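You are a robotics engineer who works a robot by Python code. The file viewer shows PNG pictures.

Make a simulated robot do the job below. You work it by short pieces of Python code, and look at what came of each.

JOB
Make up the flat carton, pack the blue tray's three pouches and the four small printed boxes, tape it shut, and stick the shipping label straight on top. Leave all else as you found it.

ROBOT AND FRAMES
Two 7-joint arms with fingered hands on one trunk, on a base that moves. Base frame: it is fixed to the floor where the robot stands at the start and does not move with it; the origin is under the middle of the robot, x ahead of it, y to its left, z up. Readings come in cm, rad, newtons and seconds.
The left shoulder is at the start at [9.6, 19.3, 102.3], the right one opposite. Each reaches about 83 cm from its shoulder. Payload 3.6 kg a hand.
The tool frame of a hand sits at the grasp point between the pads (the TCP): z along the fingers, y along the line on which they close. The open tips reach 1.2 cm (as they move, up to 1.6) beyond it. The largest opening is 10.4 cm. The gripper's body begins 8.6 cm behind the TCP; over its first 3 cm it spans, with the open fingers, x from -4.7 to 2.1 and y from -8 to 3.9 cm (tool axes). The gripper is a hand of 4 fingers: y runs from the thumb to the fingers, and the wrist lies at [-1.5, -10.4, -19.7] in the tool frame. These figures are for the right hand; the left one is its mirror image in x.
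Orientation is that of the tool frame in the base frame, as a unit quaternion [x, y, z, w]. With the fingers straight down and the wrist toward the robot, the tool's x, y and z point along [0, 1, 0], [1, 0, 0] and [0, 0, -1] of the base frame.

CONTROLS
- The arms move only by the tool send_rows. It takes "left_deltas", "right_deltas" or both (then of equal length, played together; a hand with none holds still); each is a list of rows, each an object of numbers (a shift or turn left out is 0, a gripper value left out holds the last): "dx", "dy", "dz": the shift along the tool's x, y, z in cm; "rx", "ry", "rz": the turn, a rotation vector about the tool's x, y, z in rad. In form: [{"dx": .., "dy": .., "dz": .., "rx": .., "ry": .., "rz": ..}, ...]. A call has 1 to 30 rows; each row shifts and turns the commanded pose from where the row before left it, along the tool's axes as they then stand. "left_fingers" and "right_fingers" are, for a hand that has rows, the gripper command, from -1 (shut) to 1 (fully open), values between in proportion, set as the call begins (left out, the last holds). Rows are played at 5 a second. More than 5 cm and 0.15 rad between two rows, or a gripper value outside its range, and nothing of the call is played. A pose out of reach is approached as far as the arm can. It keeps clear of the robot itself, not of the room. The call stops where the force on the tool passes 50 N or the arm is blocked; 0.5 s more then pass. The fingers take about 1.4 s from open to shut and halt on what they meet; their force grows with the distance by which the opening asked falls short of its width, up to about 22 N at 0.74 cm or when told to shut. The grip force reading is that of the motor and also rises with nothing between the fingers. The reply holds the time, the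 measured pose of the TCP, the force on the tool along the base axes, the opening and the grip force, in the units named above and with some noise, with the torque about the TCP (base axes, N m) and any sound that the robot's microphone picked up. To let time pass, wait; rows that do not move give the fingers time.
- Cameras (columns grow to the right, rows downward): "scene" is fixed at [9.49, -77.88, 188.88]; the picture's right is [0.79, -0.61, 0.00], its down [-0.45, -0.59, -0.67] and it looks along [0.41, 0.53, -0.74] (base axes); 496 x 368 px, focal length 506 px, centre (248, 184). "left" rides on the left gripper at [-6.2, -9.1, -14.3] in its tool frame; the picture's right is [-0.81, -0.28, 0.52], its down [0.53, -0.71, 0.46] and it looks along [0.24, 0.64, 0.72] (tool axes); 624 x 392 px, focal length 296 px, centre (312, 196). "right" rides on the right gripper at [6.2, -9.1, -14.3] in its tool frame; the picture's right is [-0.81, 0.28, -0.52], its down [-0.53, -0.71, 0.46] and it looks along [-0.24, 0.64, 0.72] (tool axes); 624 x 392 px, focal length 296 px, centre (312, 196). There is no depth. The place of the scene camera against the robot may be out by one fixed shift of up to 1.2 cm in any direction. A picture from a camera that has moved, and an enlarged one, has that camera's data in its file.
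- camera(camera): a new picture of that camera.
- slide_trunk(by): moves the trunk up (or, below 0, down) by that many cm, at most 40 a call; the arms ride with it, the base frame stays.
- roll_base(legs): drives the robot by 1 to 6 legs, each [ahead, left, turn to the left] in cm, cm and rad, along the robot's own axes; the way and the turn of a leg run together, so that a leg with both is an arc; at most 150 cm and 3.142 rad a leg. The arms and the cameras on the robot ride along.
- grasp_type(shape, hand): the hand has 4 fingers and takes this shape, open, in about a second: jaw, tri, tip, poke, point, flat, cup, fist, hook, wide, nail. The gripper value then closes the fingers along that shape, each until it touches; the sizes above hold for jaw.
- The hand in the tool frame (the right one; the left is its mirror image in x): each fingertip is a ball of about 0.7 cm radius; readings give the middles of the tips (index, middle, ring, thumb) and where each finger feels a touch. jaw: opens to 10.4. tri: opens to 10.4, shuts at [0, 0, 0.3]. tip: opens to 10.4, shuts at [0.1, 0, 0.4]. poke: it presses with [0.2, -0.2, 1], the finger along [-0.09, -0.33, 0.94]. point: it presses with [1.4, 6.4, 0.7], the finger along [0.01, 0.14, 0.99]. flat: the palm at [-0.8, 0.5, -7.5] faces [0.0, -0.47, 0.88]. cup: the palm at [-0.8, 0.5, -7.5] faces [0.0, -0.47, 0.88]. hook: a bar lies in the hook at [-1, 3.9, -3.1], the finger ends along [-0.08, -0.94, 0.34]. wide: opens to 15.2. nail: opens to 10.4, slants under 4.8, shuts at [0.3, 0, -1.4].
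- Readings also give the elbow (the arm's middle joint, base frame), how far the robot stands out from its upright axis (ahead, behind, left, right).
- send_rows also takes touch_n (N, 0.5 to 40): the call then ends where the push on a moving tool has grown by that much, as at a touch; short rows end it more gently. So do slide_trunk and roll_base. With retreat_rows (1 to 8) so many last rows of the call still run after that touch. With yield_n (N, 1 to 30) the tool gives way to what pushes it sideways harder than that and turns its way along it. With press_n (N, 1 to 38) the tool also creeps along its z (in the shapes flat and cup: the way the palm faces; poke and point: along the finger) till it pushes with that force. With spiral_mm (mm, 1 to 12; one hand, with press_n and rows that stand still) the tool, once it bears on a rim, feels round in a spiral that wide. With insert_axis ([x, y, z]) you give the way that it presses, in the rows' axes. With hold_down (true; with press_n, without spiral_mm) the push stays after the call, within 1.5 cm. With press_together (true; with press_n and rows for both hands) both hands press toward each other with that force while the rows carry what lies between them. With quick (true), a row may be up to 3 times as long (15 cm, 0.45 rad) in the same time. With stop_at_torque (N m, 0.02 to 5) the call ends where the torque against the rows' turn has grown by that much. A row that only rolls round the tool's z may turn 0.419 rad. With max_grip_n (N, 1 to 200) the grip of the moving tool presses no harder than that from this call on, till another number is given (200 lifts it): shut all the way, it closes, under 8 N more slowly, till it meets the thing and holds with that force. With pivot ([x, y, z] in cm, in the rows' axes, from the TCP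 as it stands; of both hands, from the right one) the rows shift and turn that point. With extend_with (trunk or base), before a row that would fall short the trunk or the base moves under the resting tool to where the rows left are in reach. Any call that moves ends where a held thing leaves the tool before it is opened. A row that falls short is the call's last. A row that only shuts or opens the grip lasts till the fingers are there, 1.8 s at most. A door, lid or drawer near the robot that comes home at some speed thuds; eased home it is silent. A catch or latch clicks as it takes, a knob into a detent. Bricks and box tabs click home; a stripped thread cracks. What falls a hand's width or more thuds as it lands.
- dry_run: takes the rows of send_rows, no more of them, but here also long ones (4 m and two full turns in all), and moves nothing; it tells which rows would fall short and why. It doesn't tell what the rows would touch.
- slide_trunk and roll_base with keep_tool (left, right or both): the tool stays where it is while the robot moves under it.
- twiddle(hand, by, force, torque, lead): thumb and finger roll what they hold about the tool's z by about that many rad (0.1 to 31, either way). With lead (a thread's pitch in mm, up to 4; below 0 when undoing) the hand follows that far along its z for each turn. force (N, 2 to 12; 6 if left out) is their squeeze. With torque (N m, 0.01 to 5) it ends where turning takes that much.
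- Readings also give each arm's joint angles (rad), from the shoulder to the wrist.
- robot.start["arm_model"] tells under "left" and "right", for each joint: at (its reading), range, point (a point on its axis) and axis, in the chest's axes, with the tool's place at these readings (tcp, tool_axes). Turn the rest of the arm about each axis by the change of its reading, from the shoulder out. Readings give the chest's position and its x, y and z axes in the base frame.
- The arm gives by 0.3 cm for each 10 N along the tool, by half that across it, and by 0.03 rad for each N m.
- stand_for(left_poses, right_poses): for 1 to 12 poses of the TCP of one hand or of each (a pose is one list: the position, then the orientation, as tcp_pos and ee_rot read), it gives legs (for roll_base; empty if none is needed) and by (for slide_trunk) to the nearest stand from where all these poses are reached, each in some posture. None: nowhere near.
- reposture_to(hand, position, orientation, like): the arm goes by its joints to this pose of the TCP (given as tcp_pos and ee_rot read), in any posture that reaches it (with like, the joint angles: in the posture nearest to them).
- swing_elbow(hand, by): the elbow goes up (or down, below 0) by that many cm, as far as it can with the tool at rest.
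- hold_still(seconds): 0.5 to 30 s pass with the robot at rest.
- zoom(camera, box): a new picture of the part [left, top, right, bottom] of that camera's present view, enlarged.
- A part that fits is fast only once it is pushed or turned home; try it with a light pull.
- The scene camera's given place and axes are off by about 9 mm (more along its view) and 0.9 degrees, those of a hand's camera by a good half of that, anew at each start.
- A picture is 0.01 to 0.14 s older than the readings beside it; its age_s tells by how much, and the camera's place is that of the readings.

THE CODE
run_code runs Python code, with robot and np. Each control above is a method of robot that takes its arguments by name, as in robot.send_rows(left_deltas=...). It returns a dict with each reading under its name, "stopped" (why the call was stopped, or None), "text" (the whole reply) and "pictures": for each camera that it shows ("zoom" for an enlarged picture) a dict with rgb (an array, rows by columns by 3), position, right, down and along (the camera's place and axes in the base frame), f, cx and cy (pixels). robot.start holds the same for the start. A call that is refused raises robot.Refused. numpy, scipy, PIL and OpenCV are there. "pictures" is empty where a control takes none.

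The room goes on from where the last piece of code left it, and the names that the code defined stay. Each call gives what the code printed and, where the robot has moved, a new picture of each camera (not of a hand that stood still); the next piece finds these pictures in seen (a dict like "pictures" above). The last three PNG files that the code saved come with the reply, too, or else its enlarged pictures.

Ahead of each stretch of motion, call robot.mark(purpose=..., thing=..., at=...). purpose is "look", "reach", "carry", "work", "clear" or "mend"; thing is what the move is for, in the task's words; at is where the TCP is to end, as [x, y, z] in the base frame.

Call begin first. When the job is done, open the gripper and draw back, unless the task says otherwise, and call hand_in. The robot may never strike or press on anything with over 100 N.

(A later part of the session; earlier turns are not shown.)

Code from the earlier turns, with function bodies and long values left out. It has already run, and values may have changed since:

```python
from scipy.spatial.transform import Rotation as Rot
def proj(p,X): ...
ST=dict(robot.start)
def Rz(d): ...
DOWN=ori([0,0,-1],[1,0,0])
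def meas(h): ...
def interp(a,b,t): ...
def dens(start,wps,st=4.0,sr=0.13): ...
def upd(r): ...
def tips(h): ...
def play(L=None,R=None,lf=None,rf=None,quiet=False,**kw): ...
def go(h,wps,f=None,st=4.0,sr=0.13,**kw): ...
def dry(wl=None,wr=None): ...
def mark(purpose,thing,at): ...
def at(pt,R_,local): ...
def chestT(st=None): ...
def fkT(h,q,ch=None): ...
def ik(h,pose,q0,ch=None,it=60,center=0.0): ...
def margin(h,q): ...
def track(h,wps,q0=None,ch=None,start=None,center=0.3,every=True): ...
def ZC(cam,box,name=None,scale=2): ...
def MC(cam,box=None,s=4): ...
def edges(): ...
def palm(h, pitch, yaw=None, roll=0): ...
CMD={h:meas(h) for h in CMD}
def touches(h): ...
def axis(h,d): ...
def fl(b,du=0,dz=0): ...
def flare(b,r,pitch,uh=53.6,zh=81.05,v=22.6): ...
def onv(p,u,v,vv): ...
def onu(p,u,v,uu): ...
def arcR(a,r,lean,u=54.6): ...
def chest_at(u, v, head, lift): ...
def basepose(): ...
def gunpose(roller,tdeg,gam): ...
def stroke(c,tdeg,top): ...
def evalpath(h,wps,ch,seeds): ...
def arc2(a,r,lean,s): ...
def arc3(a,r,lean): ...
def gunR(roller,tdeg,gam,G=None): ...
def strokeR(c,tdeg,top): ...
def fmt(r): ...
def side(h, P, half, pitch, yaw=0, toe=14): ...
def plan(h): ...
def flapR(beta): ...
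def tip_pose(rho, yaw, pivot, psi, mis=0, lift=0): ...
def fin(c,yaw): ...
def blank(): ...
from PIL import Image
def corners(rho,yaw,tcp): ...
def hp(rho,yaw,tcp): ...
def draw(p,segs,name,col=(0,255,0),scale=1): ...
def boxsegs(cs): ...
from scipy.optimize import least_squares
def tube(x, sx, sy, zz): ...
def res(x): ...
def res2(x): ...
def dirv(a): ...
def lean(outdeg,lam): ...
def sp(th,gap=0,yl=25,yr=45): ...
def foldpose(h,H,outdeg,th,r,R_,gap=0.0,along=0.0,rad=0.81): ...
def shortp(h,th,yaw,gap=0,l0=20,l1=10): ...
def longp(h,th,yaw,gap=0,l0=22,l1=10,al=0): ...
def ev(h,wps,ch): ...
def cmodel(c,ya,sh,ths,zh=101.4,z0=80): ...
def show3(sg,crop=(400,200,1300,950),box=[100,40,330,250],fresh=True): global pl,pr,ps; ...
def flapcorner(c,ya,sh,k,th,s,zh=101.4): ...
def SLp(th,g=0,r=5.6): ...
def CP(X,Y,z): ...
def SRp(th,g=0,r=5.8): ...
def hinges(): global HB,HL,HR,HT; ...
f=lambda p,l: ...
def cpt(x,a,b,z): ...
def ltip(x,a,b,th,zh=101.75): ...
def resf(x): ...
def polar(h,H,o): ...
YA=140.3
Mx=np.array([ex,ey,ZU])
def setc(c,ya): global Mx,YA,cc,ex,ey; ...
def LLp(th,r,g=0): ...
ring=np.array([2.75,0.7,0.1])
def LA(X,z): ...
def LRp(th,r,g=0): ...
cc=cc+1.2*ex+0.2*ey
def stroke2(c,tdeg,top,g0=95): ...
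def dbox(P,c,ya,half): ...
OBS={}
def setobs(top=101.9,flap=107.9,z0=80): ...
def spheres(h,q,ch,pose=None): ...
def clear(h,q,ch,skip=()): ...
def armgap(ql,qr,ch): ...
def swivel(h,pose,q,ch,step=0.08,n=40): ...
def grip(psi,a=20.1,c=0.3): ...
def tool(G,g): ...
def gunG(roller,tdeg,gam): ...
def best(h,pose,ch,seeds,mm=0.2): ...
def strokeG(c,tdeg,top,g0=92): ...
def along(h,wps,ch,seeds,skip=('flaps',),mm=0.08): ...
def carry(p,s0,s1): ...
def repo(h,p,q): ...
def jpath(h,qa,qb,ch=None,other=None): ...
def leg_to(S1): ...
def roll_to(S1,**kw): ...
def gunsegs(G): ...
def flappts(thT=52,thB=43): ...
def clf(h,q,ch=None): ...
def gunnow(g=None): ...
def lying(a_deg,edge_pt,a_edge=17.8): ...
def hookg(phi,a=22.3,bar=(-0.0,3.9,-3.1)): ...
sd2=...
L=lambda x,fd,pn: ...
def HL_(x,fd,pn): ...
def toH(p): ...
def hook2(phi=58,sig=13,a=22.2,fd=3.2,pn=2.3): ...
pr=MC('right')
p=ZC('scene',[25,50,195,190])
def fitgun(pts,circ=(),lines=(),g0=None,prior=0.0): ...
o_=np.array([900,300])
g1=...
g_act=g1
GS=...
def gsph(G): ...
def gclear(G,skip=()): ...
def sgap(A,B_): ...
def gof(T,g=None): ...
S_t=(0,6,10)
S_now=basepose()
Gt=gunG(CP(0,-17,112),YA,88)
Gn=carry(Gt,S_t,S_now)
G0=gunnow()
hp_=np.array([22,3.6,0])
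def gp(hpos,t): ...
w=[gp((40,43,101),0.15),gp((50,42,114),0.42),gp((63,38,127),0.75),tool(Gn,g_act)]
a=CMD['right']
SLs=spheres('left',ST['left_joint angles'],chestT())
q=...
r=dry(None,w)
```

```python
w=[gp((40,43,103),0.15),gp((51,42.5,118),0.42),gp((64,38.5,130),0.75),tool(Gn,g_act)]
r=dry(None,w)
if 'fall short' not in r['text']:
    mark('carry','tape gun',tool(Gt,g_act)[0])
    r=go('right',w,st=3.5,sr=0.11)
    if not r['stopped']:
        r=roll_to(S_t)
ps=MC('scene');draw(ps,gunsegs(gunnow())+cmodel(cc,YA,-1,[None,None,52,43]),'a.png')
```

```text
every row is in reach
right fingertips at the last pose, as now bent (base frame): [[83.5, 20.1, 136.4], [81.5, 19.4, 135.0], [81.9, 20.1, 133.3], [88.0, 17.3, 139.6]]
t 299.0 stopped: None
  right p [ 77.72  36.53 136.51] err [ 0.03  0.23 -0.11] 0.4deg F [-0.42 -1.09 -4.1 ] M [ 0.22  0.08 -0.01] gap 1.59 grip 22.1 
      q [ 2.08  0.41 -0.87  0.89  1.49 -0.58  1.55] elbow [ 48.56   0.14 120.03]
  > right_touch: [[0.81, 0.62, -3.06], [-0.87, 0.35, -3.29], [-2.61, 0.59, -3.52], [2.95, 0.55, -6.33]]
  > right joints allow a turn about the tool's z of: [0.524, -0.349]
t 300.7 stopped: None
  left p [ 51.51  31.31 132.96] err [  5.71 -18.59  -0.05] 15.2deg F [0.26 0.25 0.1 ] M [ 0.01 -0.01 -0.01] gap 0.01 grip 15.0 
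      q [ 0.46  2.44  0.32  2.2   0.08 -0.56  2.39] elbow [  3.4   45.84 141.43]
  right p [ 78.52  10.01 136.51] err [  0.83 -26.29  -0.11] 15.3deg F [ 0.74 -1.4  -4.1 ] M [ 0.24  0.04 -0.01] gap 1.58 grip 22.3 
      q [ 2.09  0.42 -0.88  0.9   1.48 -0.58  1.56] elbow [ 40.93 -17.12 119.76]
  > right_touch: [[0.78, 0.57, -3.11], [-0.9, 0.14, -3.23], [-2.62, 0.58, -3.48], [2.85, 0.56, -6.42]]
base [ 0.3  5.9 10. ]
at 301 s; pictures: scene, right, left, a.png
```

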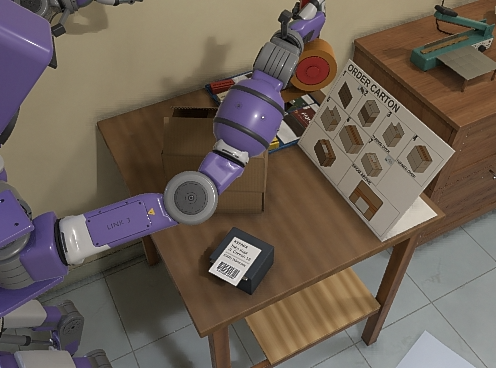

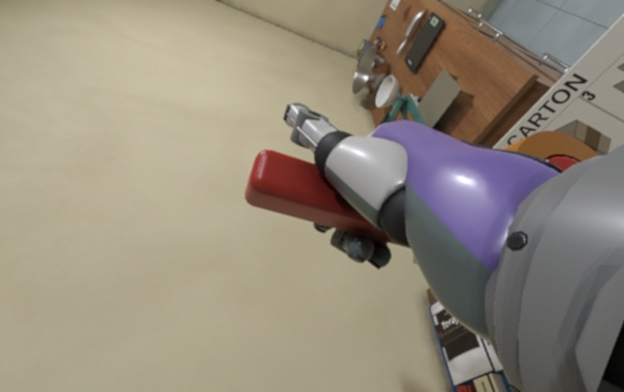

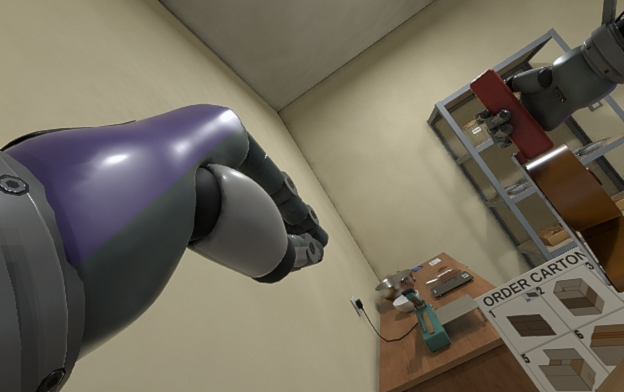

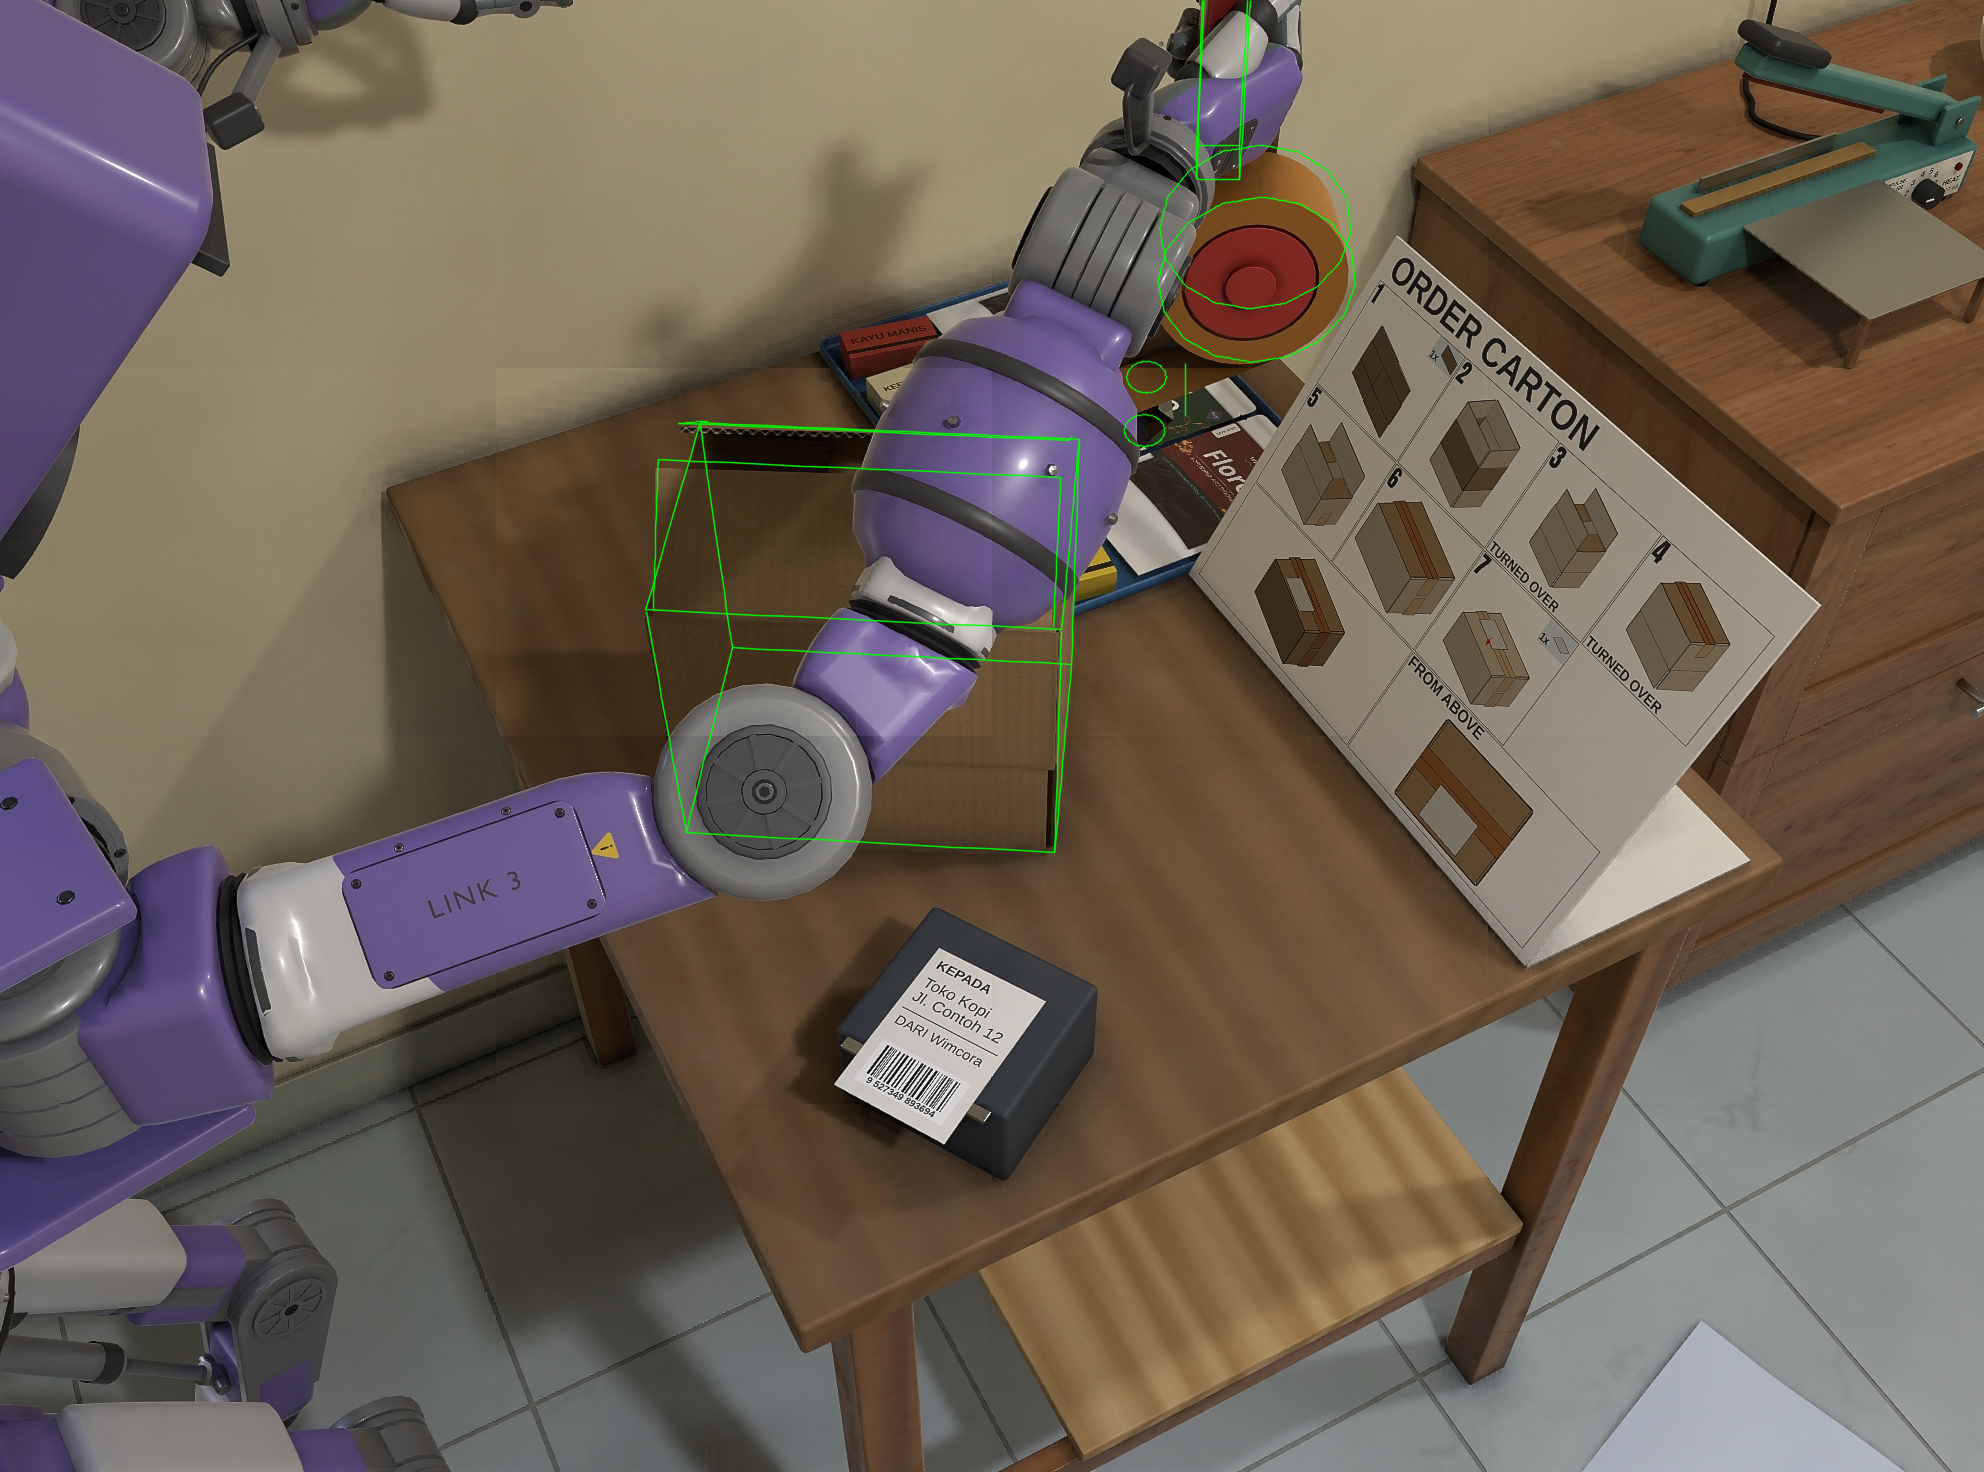

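```python
RS=Rz(YA-243)@DOWN
def strad(z,X=-0.2,Y=8.3): return (CP(X,Y,z),RS)
R2=lean(YA-90,20)@Rz(YA-193)@DOWN
def hold2(z,X=7.2,Y=7): return at(CP(X,Y,z),R2,ring)
ch=chestT();qn=[2.1,0.6,-1.2,1.2,1.7,-1.3,-0.6]
qs=track('left',[strad(112),strad(102.8),strad(108,3),hold2(106),hold2(102.6)],ik('left',strad(112),qn)[0],ch,strad(112))
qS=ik('left',strad(102.8),qn,center=0.3)[0];qH=ik('left',hold2(102.6),qs)[0]
def lsph(q,open_=True):
    p,R_=fkT('left',q)[:2];o=4.8 if open_ else 0.8
    ex_=[(1,o,0,2.0),(1,o*0.4+2.6,-4,2.3),(0,-o,0,0.9),(0,-o*0.5-2.2,-4.5,1.8)]
    return np.r_[spheres('left',q,chestT()),np.array([(*(p+R_@np.array(l[:3])),l[3]) for l in ex_])]
def rsph(q):
    p,R_=fkT('right',q)[:2];return np.r_[spheres('right',q,chestT()),np.array([(*(p+R_@np.array([-1,3,-4.])),3.8),(*(p+R_@np.array([3.5,1,-6.])),2.2)]),gsph(gof((p,R_)))]
q=np.array(ST['right_joint angles'])
for Y,h,g in[(-14.2,-5,92),(-13,1.2,88),(-7,1.2,88),(-4,1.2,85),(0,1.2,80),(6,1.2,68),(13,1.2,50),(14.2,-6.5,42),(14.2,-6.5,62)]:
    P=tool(gunG(CP(0,Y,101.9+h),YA,g),g_act);q=track('right',[P],q,ch,fkT('right',q)[:2],every=False)
    print(Y,h,g,q.round(2),'gap straddle',sgap(rsph(q),lsph(qS)),'gap hold2',sgap(rsph(q),lsph(qH,False)))
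```

```text
left [ 2.14  0.36 -1.17  1.02  2.   -1.68 -1.03] err 0.000 m 0.32 elbow [ 31.63  39.58 120.77] wrist [ 56.7   30.12 131.72]
   left [ 1.96  0.42 -1.19  1.15  1.92 -1.55 -1.08] err 0.000 m 0.37 elbow [ 30.95  41.24 115.37] wrist [ 56.7   30.12 122.52]
   left [ 2.08  0.36 -1.17  0.93  1.96 -1.68 -1.16] err 0.000 m 0.32 elbow [ 31.72  39.77 118.95] wrist [ 58.41  32.82 127.72]
   left [ 1.88  0.57 -1.    1.23  1.79 -1.38 -0.24] err 0.000 m 0.36 elbow [ 28.05  45.43 114.04] wrist [ 54.15  38.12 124.18]
   left [ 1.81  0.58 -0.99  1.25  1.76 -1.33 -0.27] err 0.000 m 0.67 elbow [ 27.58  45.59 112.07] wrist [ 54.15  38.12 120.78]
-14.2 -5 92 [ 1.68  0.47 -0.72  1.19  1.26 -0.46  1.67] gap straddle 17.1 gap hold2 18.7
-13 1.2 88 [ 1.72  0.43 -0.63  1.29  1.05 -0.61  1.8 ] gap straddle 15.0 gap hold2 15.7
-7 1.2 88 [ 1.58  0.32 -0.46  1.54  0.75 -0.8   1.95] gap straddle 9.1 gap hold2 10.2
-4 1.2 85 [ 1.49  0.21 -0.37  1.69  0.6  -0.92  1.92] gap straddle 6.2 gap hold2 7.6
0 1.2 80 [ 1.43  0.12 -0.4   1.86  0.43 -1.01  1.94] gap straddle 2.5 gap hold2 4.4
6 1.2 68 [ 1.36  0.04 -0.6   2.07  0.14 -1.11  1.97] gap straddle -4.0 gap hold2 1.0
13 1.2 50 [ 1.33 -0.07 -0.97  2.18 -0.27 -1.2   1.94] gap straddle -2.5 gap hold2 0.8
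14.2 -6.5 42 [ 1.03 -0.03 -1.13  2.14 -0.59 -0.95  1.9 ] gap straddle -2.1 gap hold2 0.6
14.2 -6.5 62 [ 1.08 -0.06 -0.88  2.18 -0.29 -1.04  1.98] gap straddle -2.7 gap hold2 -1.5
at 301 s; pictures: none, as the robot has not moved
```

```python
q=np.array(ST['right_joint angles']);RSP=[]
for Y,h,g in[(-14.2,-5,92),(-4,1.2,85),(0,1.2,80),(3,1.2,74),(6,1.2,68),(9.5,1.2,59),(13,1.2,50),(14.2,-2,46),(14.2,-6.5,42),(14.2,-6.5,62)]:
    P=tool(gunG(CP(0,Y,101.9+h),YA,g),g_act);q=track('right',[P],q,ch,fkT('right',q)[:2],every=False);RSP.append(rsph(q))
out=[]
for Y in(2,5,8,10):
  for yaw in(-60,-45,-30,-15):
    for ln in(25,35,45):
      for lo in(0,25):
        R_=lean(YA-90+lo,ln)@Rz(yaw)@DOWN;P=at(CP(7.4,Y,102.6),R_,ring)
        q,e,pts=ik('left',P,qH,center=0.3)
        if e>0.01 or margin('left',q)<0.25 or q[3]<0.75:continue
        L=lsph(q,False);out.append((min(sgap(R,L) for R in RSP[1:]),Y,yaw,ln,lo,q.round(2).tolist(),pts[3].round(0).tolist(),clear('left',q,ch,('flaps',))))
out.sort(key=lambda o:-o[0])
for o in out[:10]:print(o)
```

```text
(1.8, 8, -30, 45, 0, [1.76, 0.54, -0.88, 1.03, 1.91, -1.42, -0.03], [28.0, 45.0, 111.0], (6.6, 'carton', 12))
(1.7, 8, -45, 45, 0, [1.74, 0.48, -0.8, 0.89, 1.99, -1.52, -0.35], [29.0, 43.0, 110.0], (6.4, 'carton', 12))
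(1.7, 8, -15, 45, 0, [1.82, 0.56, -0.98, 1.1, 1.81, -1.39, 0.28], [28.0, 45.0, 112.0], (6.8, 'carton', 12))
(1.5, 8, -45, 45, 25, [1.47, 0.62, -0.62, 1.27, 1.99, -1.21, -0.43], [24.0, 47.0, 105.0], (5.3, 'carton', 12))
(1.5, 10, -60, 45, 0, [1.71, 0.48, -0.75, 0.8, 2.09, -1.66, -0.64], [29.0, 43.0, 110.0], (6.3, 'carton', 12))
(1.5, 10, -45, 45, 0, [1.69, 0.56, -0.79, 1.0, 2.02, -1.51, -0.32], [27.0, 45.0, 109.0], (6.4, 'carton', 12))
(1.5, 10, -30, 45, 0, [1.73, 0.61, -0.87, 1.13, 1.93, -1.42, -0.0], [27.0, 46.0, 110.0], (6.6, 'carton', 12))
(1.5, 10, -15, 45, 0, [1.79, 0.63, -0.97, 1.2, 1.83, -1.38, 0.31], [27.0, 47.0, 112.0], (6.8, 'carton', 12))
(1.4, 2, -60, 45, 25, [1.65, 0.35, -0.6, 0.76, 2.01, -1.42, -0.88], [30.0, 40.0, 107.0], (5.0, 'carton', 12))
(1.4, 2, -45, 45, 25, [1.6, 0.44, -0.66, 1.0, 1.93, -1.23, -0.5], [28.0, 42.0, 106.0], (5.3, 'carton', 12))
at 301 s; pictures: none, as the robot has not moved
```

```python
R2=lean(YA-90,42)@Rz(YA-178)@DOWN
def hold2(z,X=7.9,Y=8): return at(CP(X,Y,z),R2,ring)
P=strad(114);q=ik('left',P,qs*0+[2.14,0.36,-1.17,1.02,2.0,-1.68,-1.03])[0];print(q)
mark('reach','long flaps of the carton',strad(102.8)[0])
try: r=repo('left',P,q)
except robot.Refused as e: print('refused',e)
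```

```text
[ 2.18  0.34 -1.16  0.97  2.01 -1.72 -1.03]
t 303.3 stopped: stopped (left hand): the arm was blocked; the commanded pose is now the measured one
  left p [ 43.91  49.07 136.62] err [-10.33  29.22  22.62] 123.9deg F [-0.03 -0.41  0.1 ] M [ 0.02 -0.05 -0.02] gap 0.01 grip 15.1 
      q [ 1.34  1.63 -0.17  2.12  0.94 -0.7   1.22] elbow [ -1.47  57.09 120.04]
  > right_touch: [[0.78, 0.55, -3.11], [-0.92, 0.22, -3.2], [-2.58, 0.58, -3.49], [2.92, 0.58, -6.4]]
  > the left forearm leant on something, up to 35 N
  > stops so far: 1
  > stopped (left hand): the arm was blocked; the commanded pose is now the measured one
at 303 s; pictures: scene, left
```

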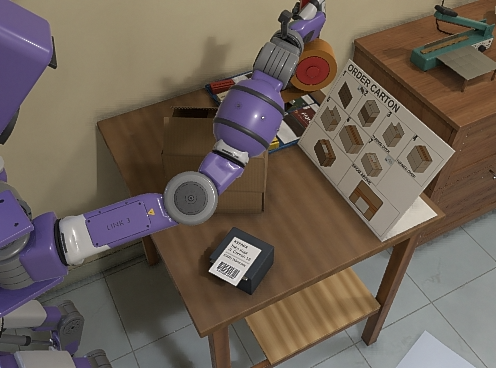

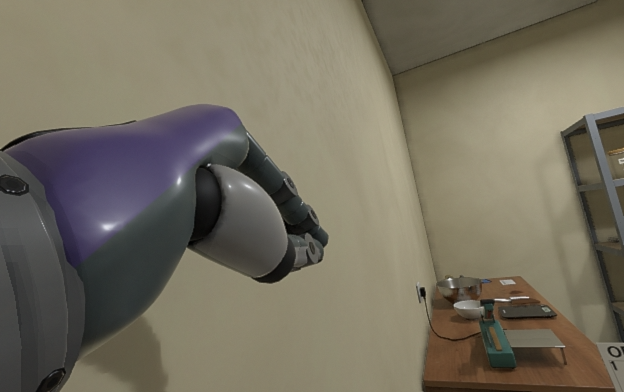

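```python
ql=np.array(ST['left_joint angles']);print(clear('left',ql,chestT()),basepose())
for dv in(0,-3,-5):
    S_=np.array(basepose())+[0,dv,0];ch_=chest_at(*S_,15);print(dv,[(clear('left',ql*(1-t)+q*t,ch_)[:2],fkT('left',ql*(1-t)+q*t,ch_)[0].round(0).tolist()) for t in np.linspace(0,1,7)])
for stand in[(0,1,10),(1.5,1,10),(1,2,8),(2,1,6)]:
    ch_=chest_at(*stand,15);r_=along('right',[tool(G_,g_act) for G_ in strokeG(cc,YA,101.9)],ch_,sd2[:2])
    a1=ik('left',strad(102.8),qS,ch_);a2=ik('left',hold2(102.6),qH,ch_)
    print(stand,r_[0],a1[0][3].round(2),round(a1[1],3),a2[0][3].round(2),round(a2[1],3))
```

```text
(-0.7, 'wall', 4) (np.float64(0.3394052648134177), np.float64(5.848504429870677), np.float64(10.001070456591576))
0 [((-0.6, 'wall'), [45.0, 49.0, 136.0]), ((-1.1, 'wall'), [49.0, 53.0, 128.0]), ((-0.1, 'wall'), [54.0, 50.0, 121.0]), ((2.4, 'wall'), [57.0, 43.0, 115.0]), ((6.2, 'wall'), [58.0, 35.0, 113.0]), ((10.6, 'flaps'), [57.0, 27.0, 112.0]), ((11.3, 'flaps'), [55.0, 20.0, 113.0])]
-3 [((2.4, 'wall'), [45.0, 46.0, 136.0]), ((1.9, 'wall'), [49.0, 50.0, 128.0]), ((2.9, 'wall'), [54.0, 47.0, 121.0]), ((5.4, 'wall'), [57.0, 40.0, 115.0]), ((9.2, 'wall'), [58.0, 32.0, 113.0]), ((10.1, 'flaps'), [57.0, 24.0, 112.0]), ((11.3, 'flaps'), [55.0, 17.0, 113.0])]
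-5 [((4.4, 'wall'), [45.0, 44.0, 136.0]), ((3.9, 'wall'), [49.0, 48.0, 128.0]), ((4.9, 'wall'), [54.0, 45.0, 121.0]), ((7.4, 'wall'), [57.0, 38.0, 115.0]), ((11.2, 'wall'), [58.0, 30.0, 113.0]), ((10.0, 'flaps'), [57.0, 22.0, 112.0]), ((11.3, 'flaps'), [55.0, 15.0, 113.0])]
(0, 1, 10) 0.24 1.13 0.0 0.93 0.0
(1.5, 1, 10) 0.22 1.23 0.0 1.05 0.001
(1, 2, 8) 0.22 1.25 0.0 1.09 0.001
(2, 1, 6) 0.17 1.35 0.0 1.17 0.0
at 303 s; pictures: none, as the robot has not moved
```

```python
mark('mend','left arm',strad(114)[0])
r=roll_to((0.6,1.3,10))
q=ik('left',strad(114),q)[0];print(jpath('left',ST['left_joint angles'],q,None,ST['right_joint angles']))
mark('reach','long flaps of the carton',strad(102.8)[0])
try: r=repo('left',strad(114),q)
except robot.Refused as e: print('refused',e)
```

```text
t 304.7 stopped: None
  left p [ 44.18  44.66 136.76] err [-10.06  24.81  22.76] 123.9deg F [-0.99  1.05  0.4 ] M [-0.01  0.03  0.02] gap 0.01 grip 14.8 
      q [ 1.34  1.63 -0.17  2.12  0.94 -0.7   1.23] elbow [ -0.76  52.2  120.54]
  right p [ 78.79   5.52 136.46] err [ 0.27 -4.5  -0.05] 0.1deg F [-0.07 -0.21 -3.4 ] M [ 0.26  0.07 -0.02] gap 1.55 grip 21.9 
      q [ 2.09  0.42 -0.87  0.9   1.48 -0.59  1.56] elbow [ 40.95 -21.95 120.11]
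  > right_touch: [[0.8, 0.56, -3.08], [-0.92, 0.27, -3.24], [-2.64, 0.61, -3.53], [2.98, 0.59, -6.31]]
  > stops so far: 1
base [0.1 1.6 9.9]
(np.float64(14.6), np.float64(1.5), (3.4, 'wall', 4), 25.8)
t 308.4 stopped: None
  left p [ 54.25  19.86 114.  ] err [0.01 0.01 0.  ] 0.1deg F [-1.08 -0.18  0.7 ] M [ 0.02 -0.01  0.03] gap 0.01 grip 14.7 
      q [ 2.15  0.39 -1.11  0.94  1.98 -1.79 -1.1 ] elbow [ 31.23  36.15 121.5 ]
  > right_touch: [[0.77, 0.55, -3.11], [-0.91, 0.24, -3.22], [-2.51, 0.58, -3.52], [2.82, 0.61, -6.43]]
  > stops so far: 1
at 308 s; pictures: scene, right, left
```

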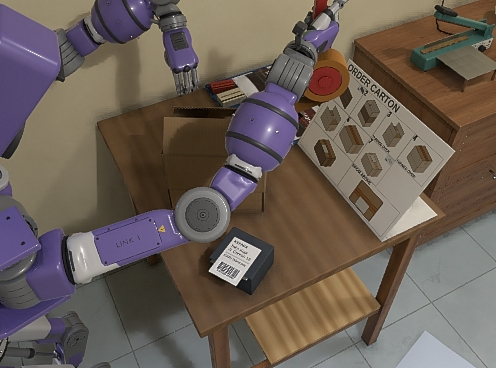

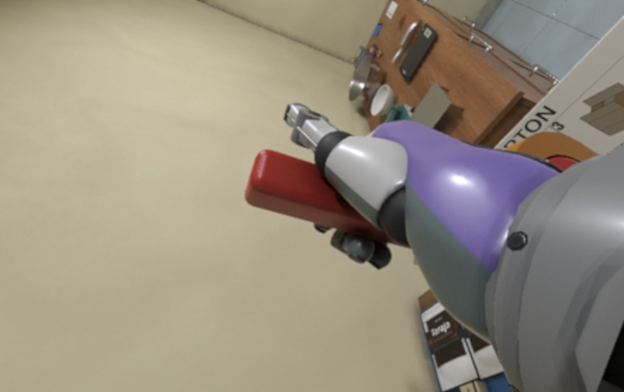

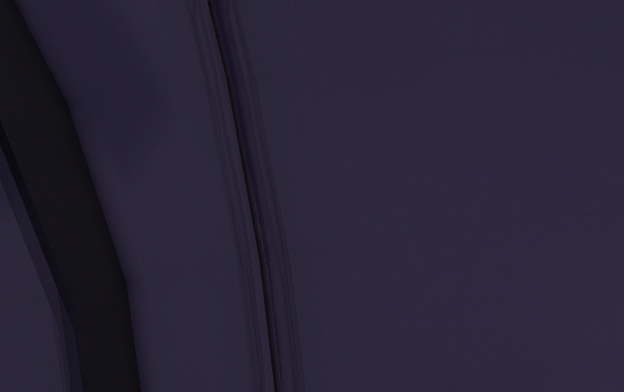

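```python
mark('work','long flaps of the carton',strad(102.8)[0])
r=go('left',[strad(111.5)],f=0.58,st=0.6,quiet=True)
r=go('left',[strad(106),strad(103.6)],st=1.5)
print((Mx@(tips('left')-cc).T).T)
r=play(L=[CMD['left']]*7,press_n=18,insert_axis=axis('left',[0,0,-1]),hold_down=True)
print((Mx@(tips('left')-cc).T).T)
show3(cmodel(cc,YA,-1,[None,None,90,90])+gunsegs(gunnow()),crop=(500,100,1500,950),box=[100,10,390,250])
```

```text
t 311.3 stopped: None
  left p [ 54.19  19.57 104.08] err [-0.06 -0.28  0.48] 0.4deg F [0.31 0.56 8.7 ] M [ 0.02 -0.03  0.02] gap 8.01 grip 0.1 
      q [ 1.96  0.47 -1.1   1.13  1.91 -1.65 -1.12] elbow [ 30.37  38.7  115.11]
  > left_touch: [-, [1.45, 4.8, 1.19], -, [-0.3, -5.06, 1.01]]
  > right_touch: [[0.74, 0.48, -3.11], [-0.87, 0.19, -3.15], [-2.61, 0.65, -3.48], [2.87, 0.72, -6.38]]
  > left joints allow a turn about the tool's z of: [0.698, -4.189]
  > stops so far: 1
[[ -4.98   6.61 103.76]
 [ -4.19   5.03 103.68]
 [ -3.68   3.46 104.13]
 [  3.93  10.45 103.76]]
t 313.2 stopped: None
  left p [ 54.13  19.59 103.09] err [-0.11 -0.26 -0.51] 0.4deg F [ 0.28  0.76 15.9 ] M [-0.09  0.01  0.06] gap 8.27 grip 5.4 
      q [ 1.94  0.48 -1.1   1.14  1.9  -1.64 -1.13] elbow [ 30.46  38.66 114.38]
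  > left_mean force: [-0.09, 0.26, 11.7]
  > left_still pressing with: 18
  > left_touch: [[-0.95, 4.77, 1.26], [0.74, 4.79, 1.19], -, [-0.36, -5.28, 1.12]]
  > right_mean force: [0.17, 0.0, -4.13]
  > right_touch: [[0.8, 0.5, -3.07], [-0.86, 0.23, -3.15], [-2.47, 0.63, -3.37], [2.8, 0.71, -6.41]]
  > left joints allow a turn about the tool's z of: [0.698, -4.189]
  > stops so far: 1
[[ -4.66   6.82 102.66]
 [ -4.2    5.09 102.69]
 [ -3.69   3.52 103.14]
 [  3.7   10.39 102.65]]
at 313 s; pictures: scene, left, a.png, b.png, c.png
```

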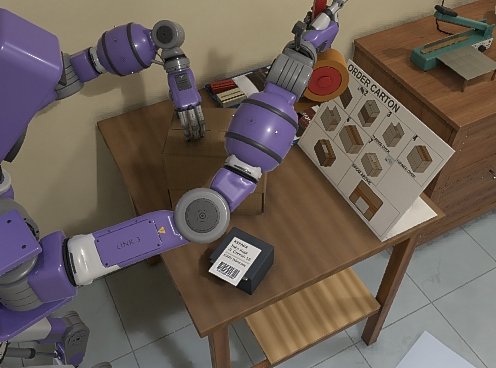

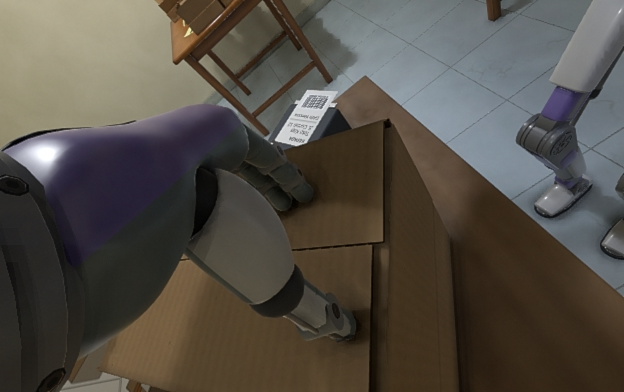

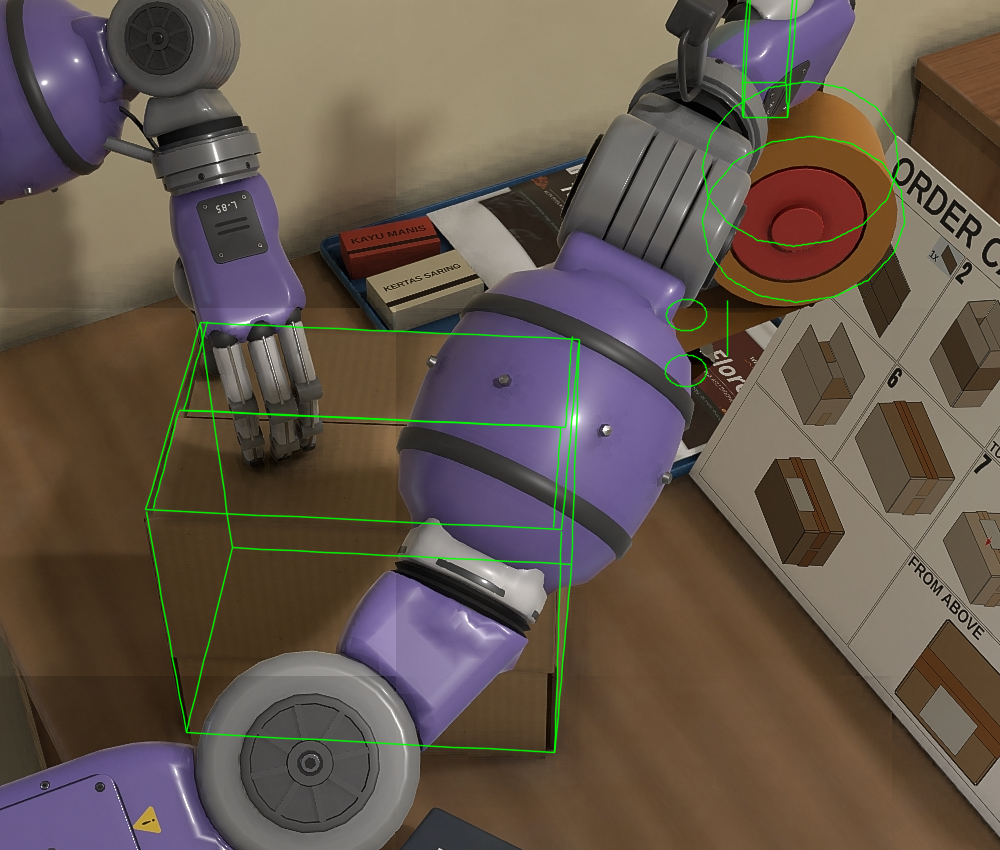

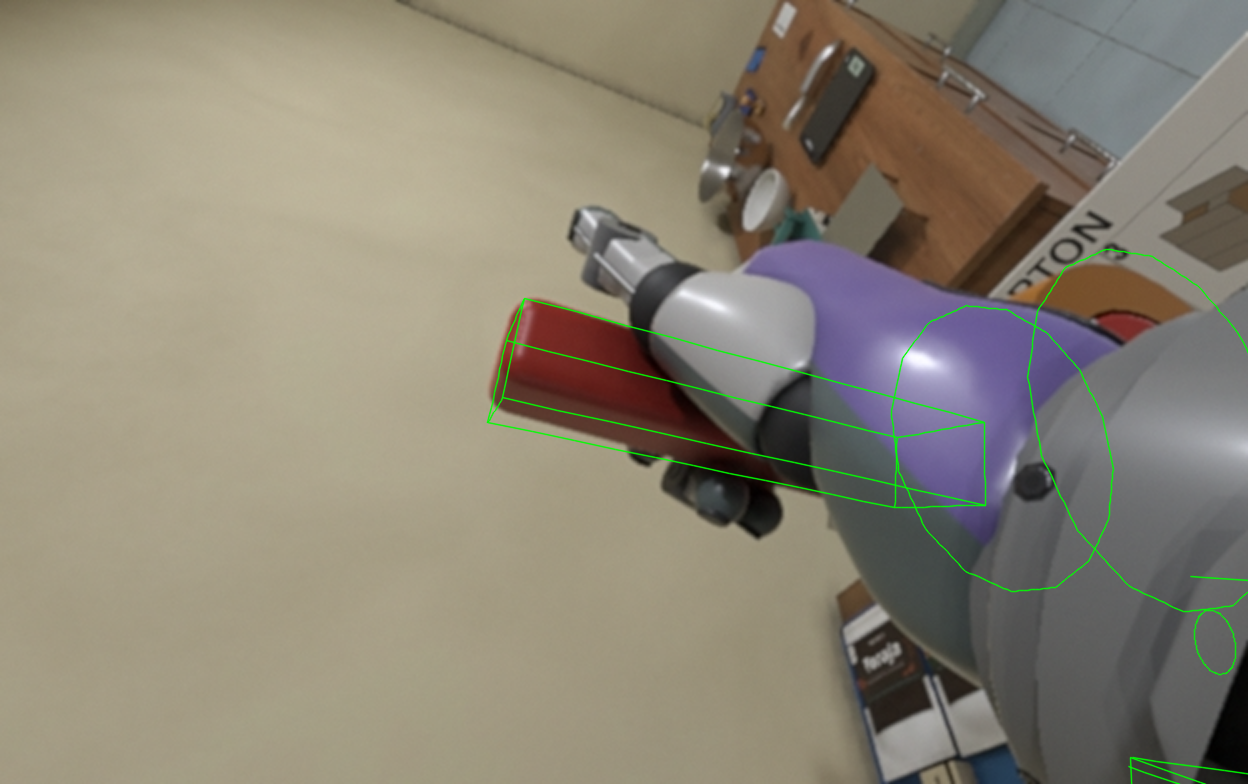

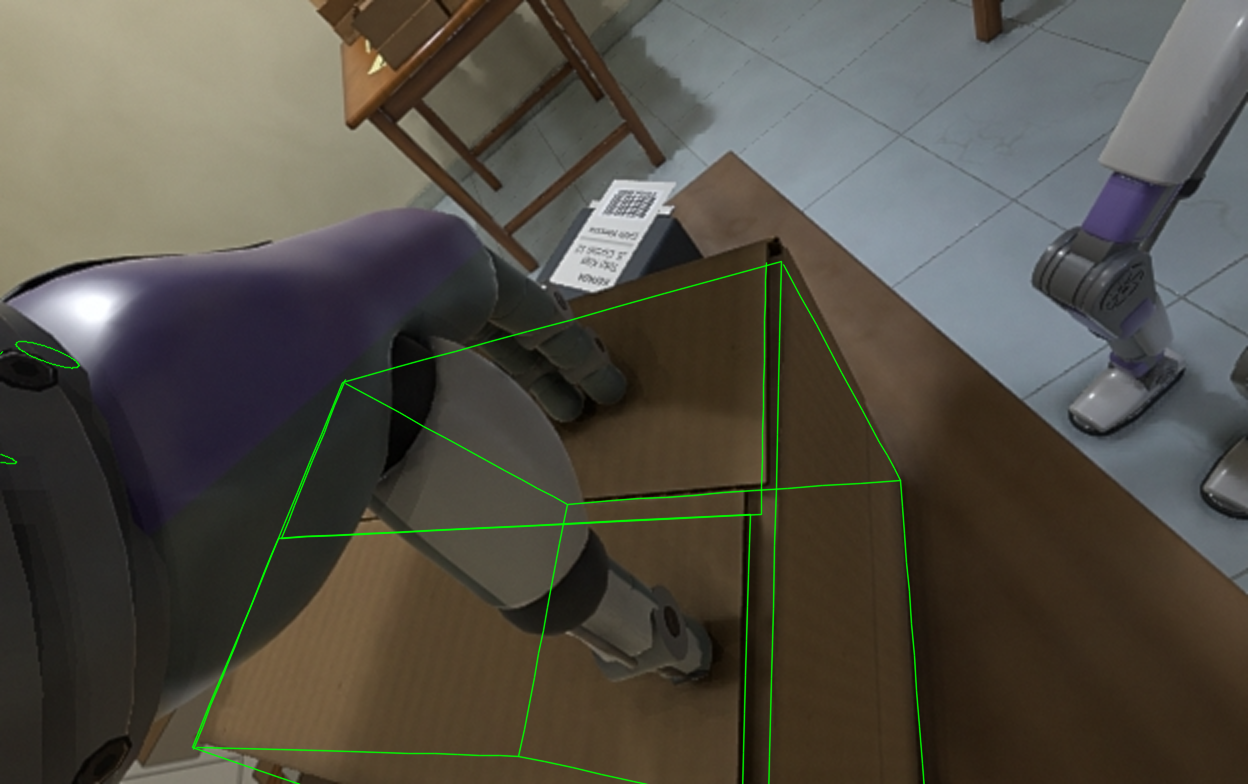

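```python
pz=ZC('scene',[285,40,365,130]);print(pz['rgb'].shape)
Image.fromarray(pz['rgb']).save('a.png')
pr=MC('right',[200,100,624,300]);Image.fromarray(pr['rgb']).crop((900,400,2496,1200)).save('b.png')
pl=MC('left',[60,90,470,392]);Image.fromarray(pl['rgb']).crop((300,400,1900,1568)).save('c.png')
```

```text
(736, 992, 3)
at 313 s; pictures: a.png, b.png, c.png
```

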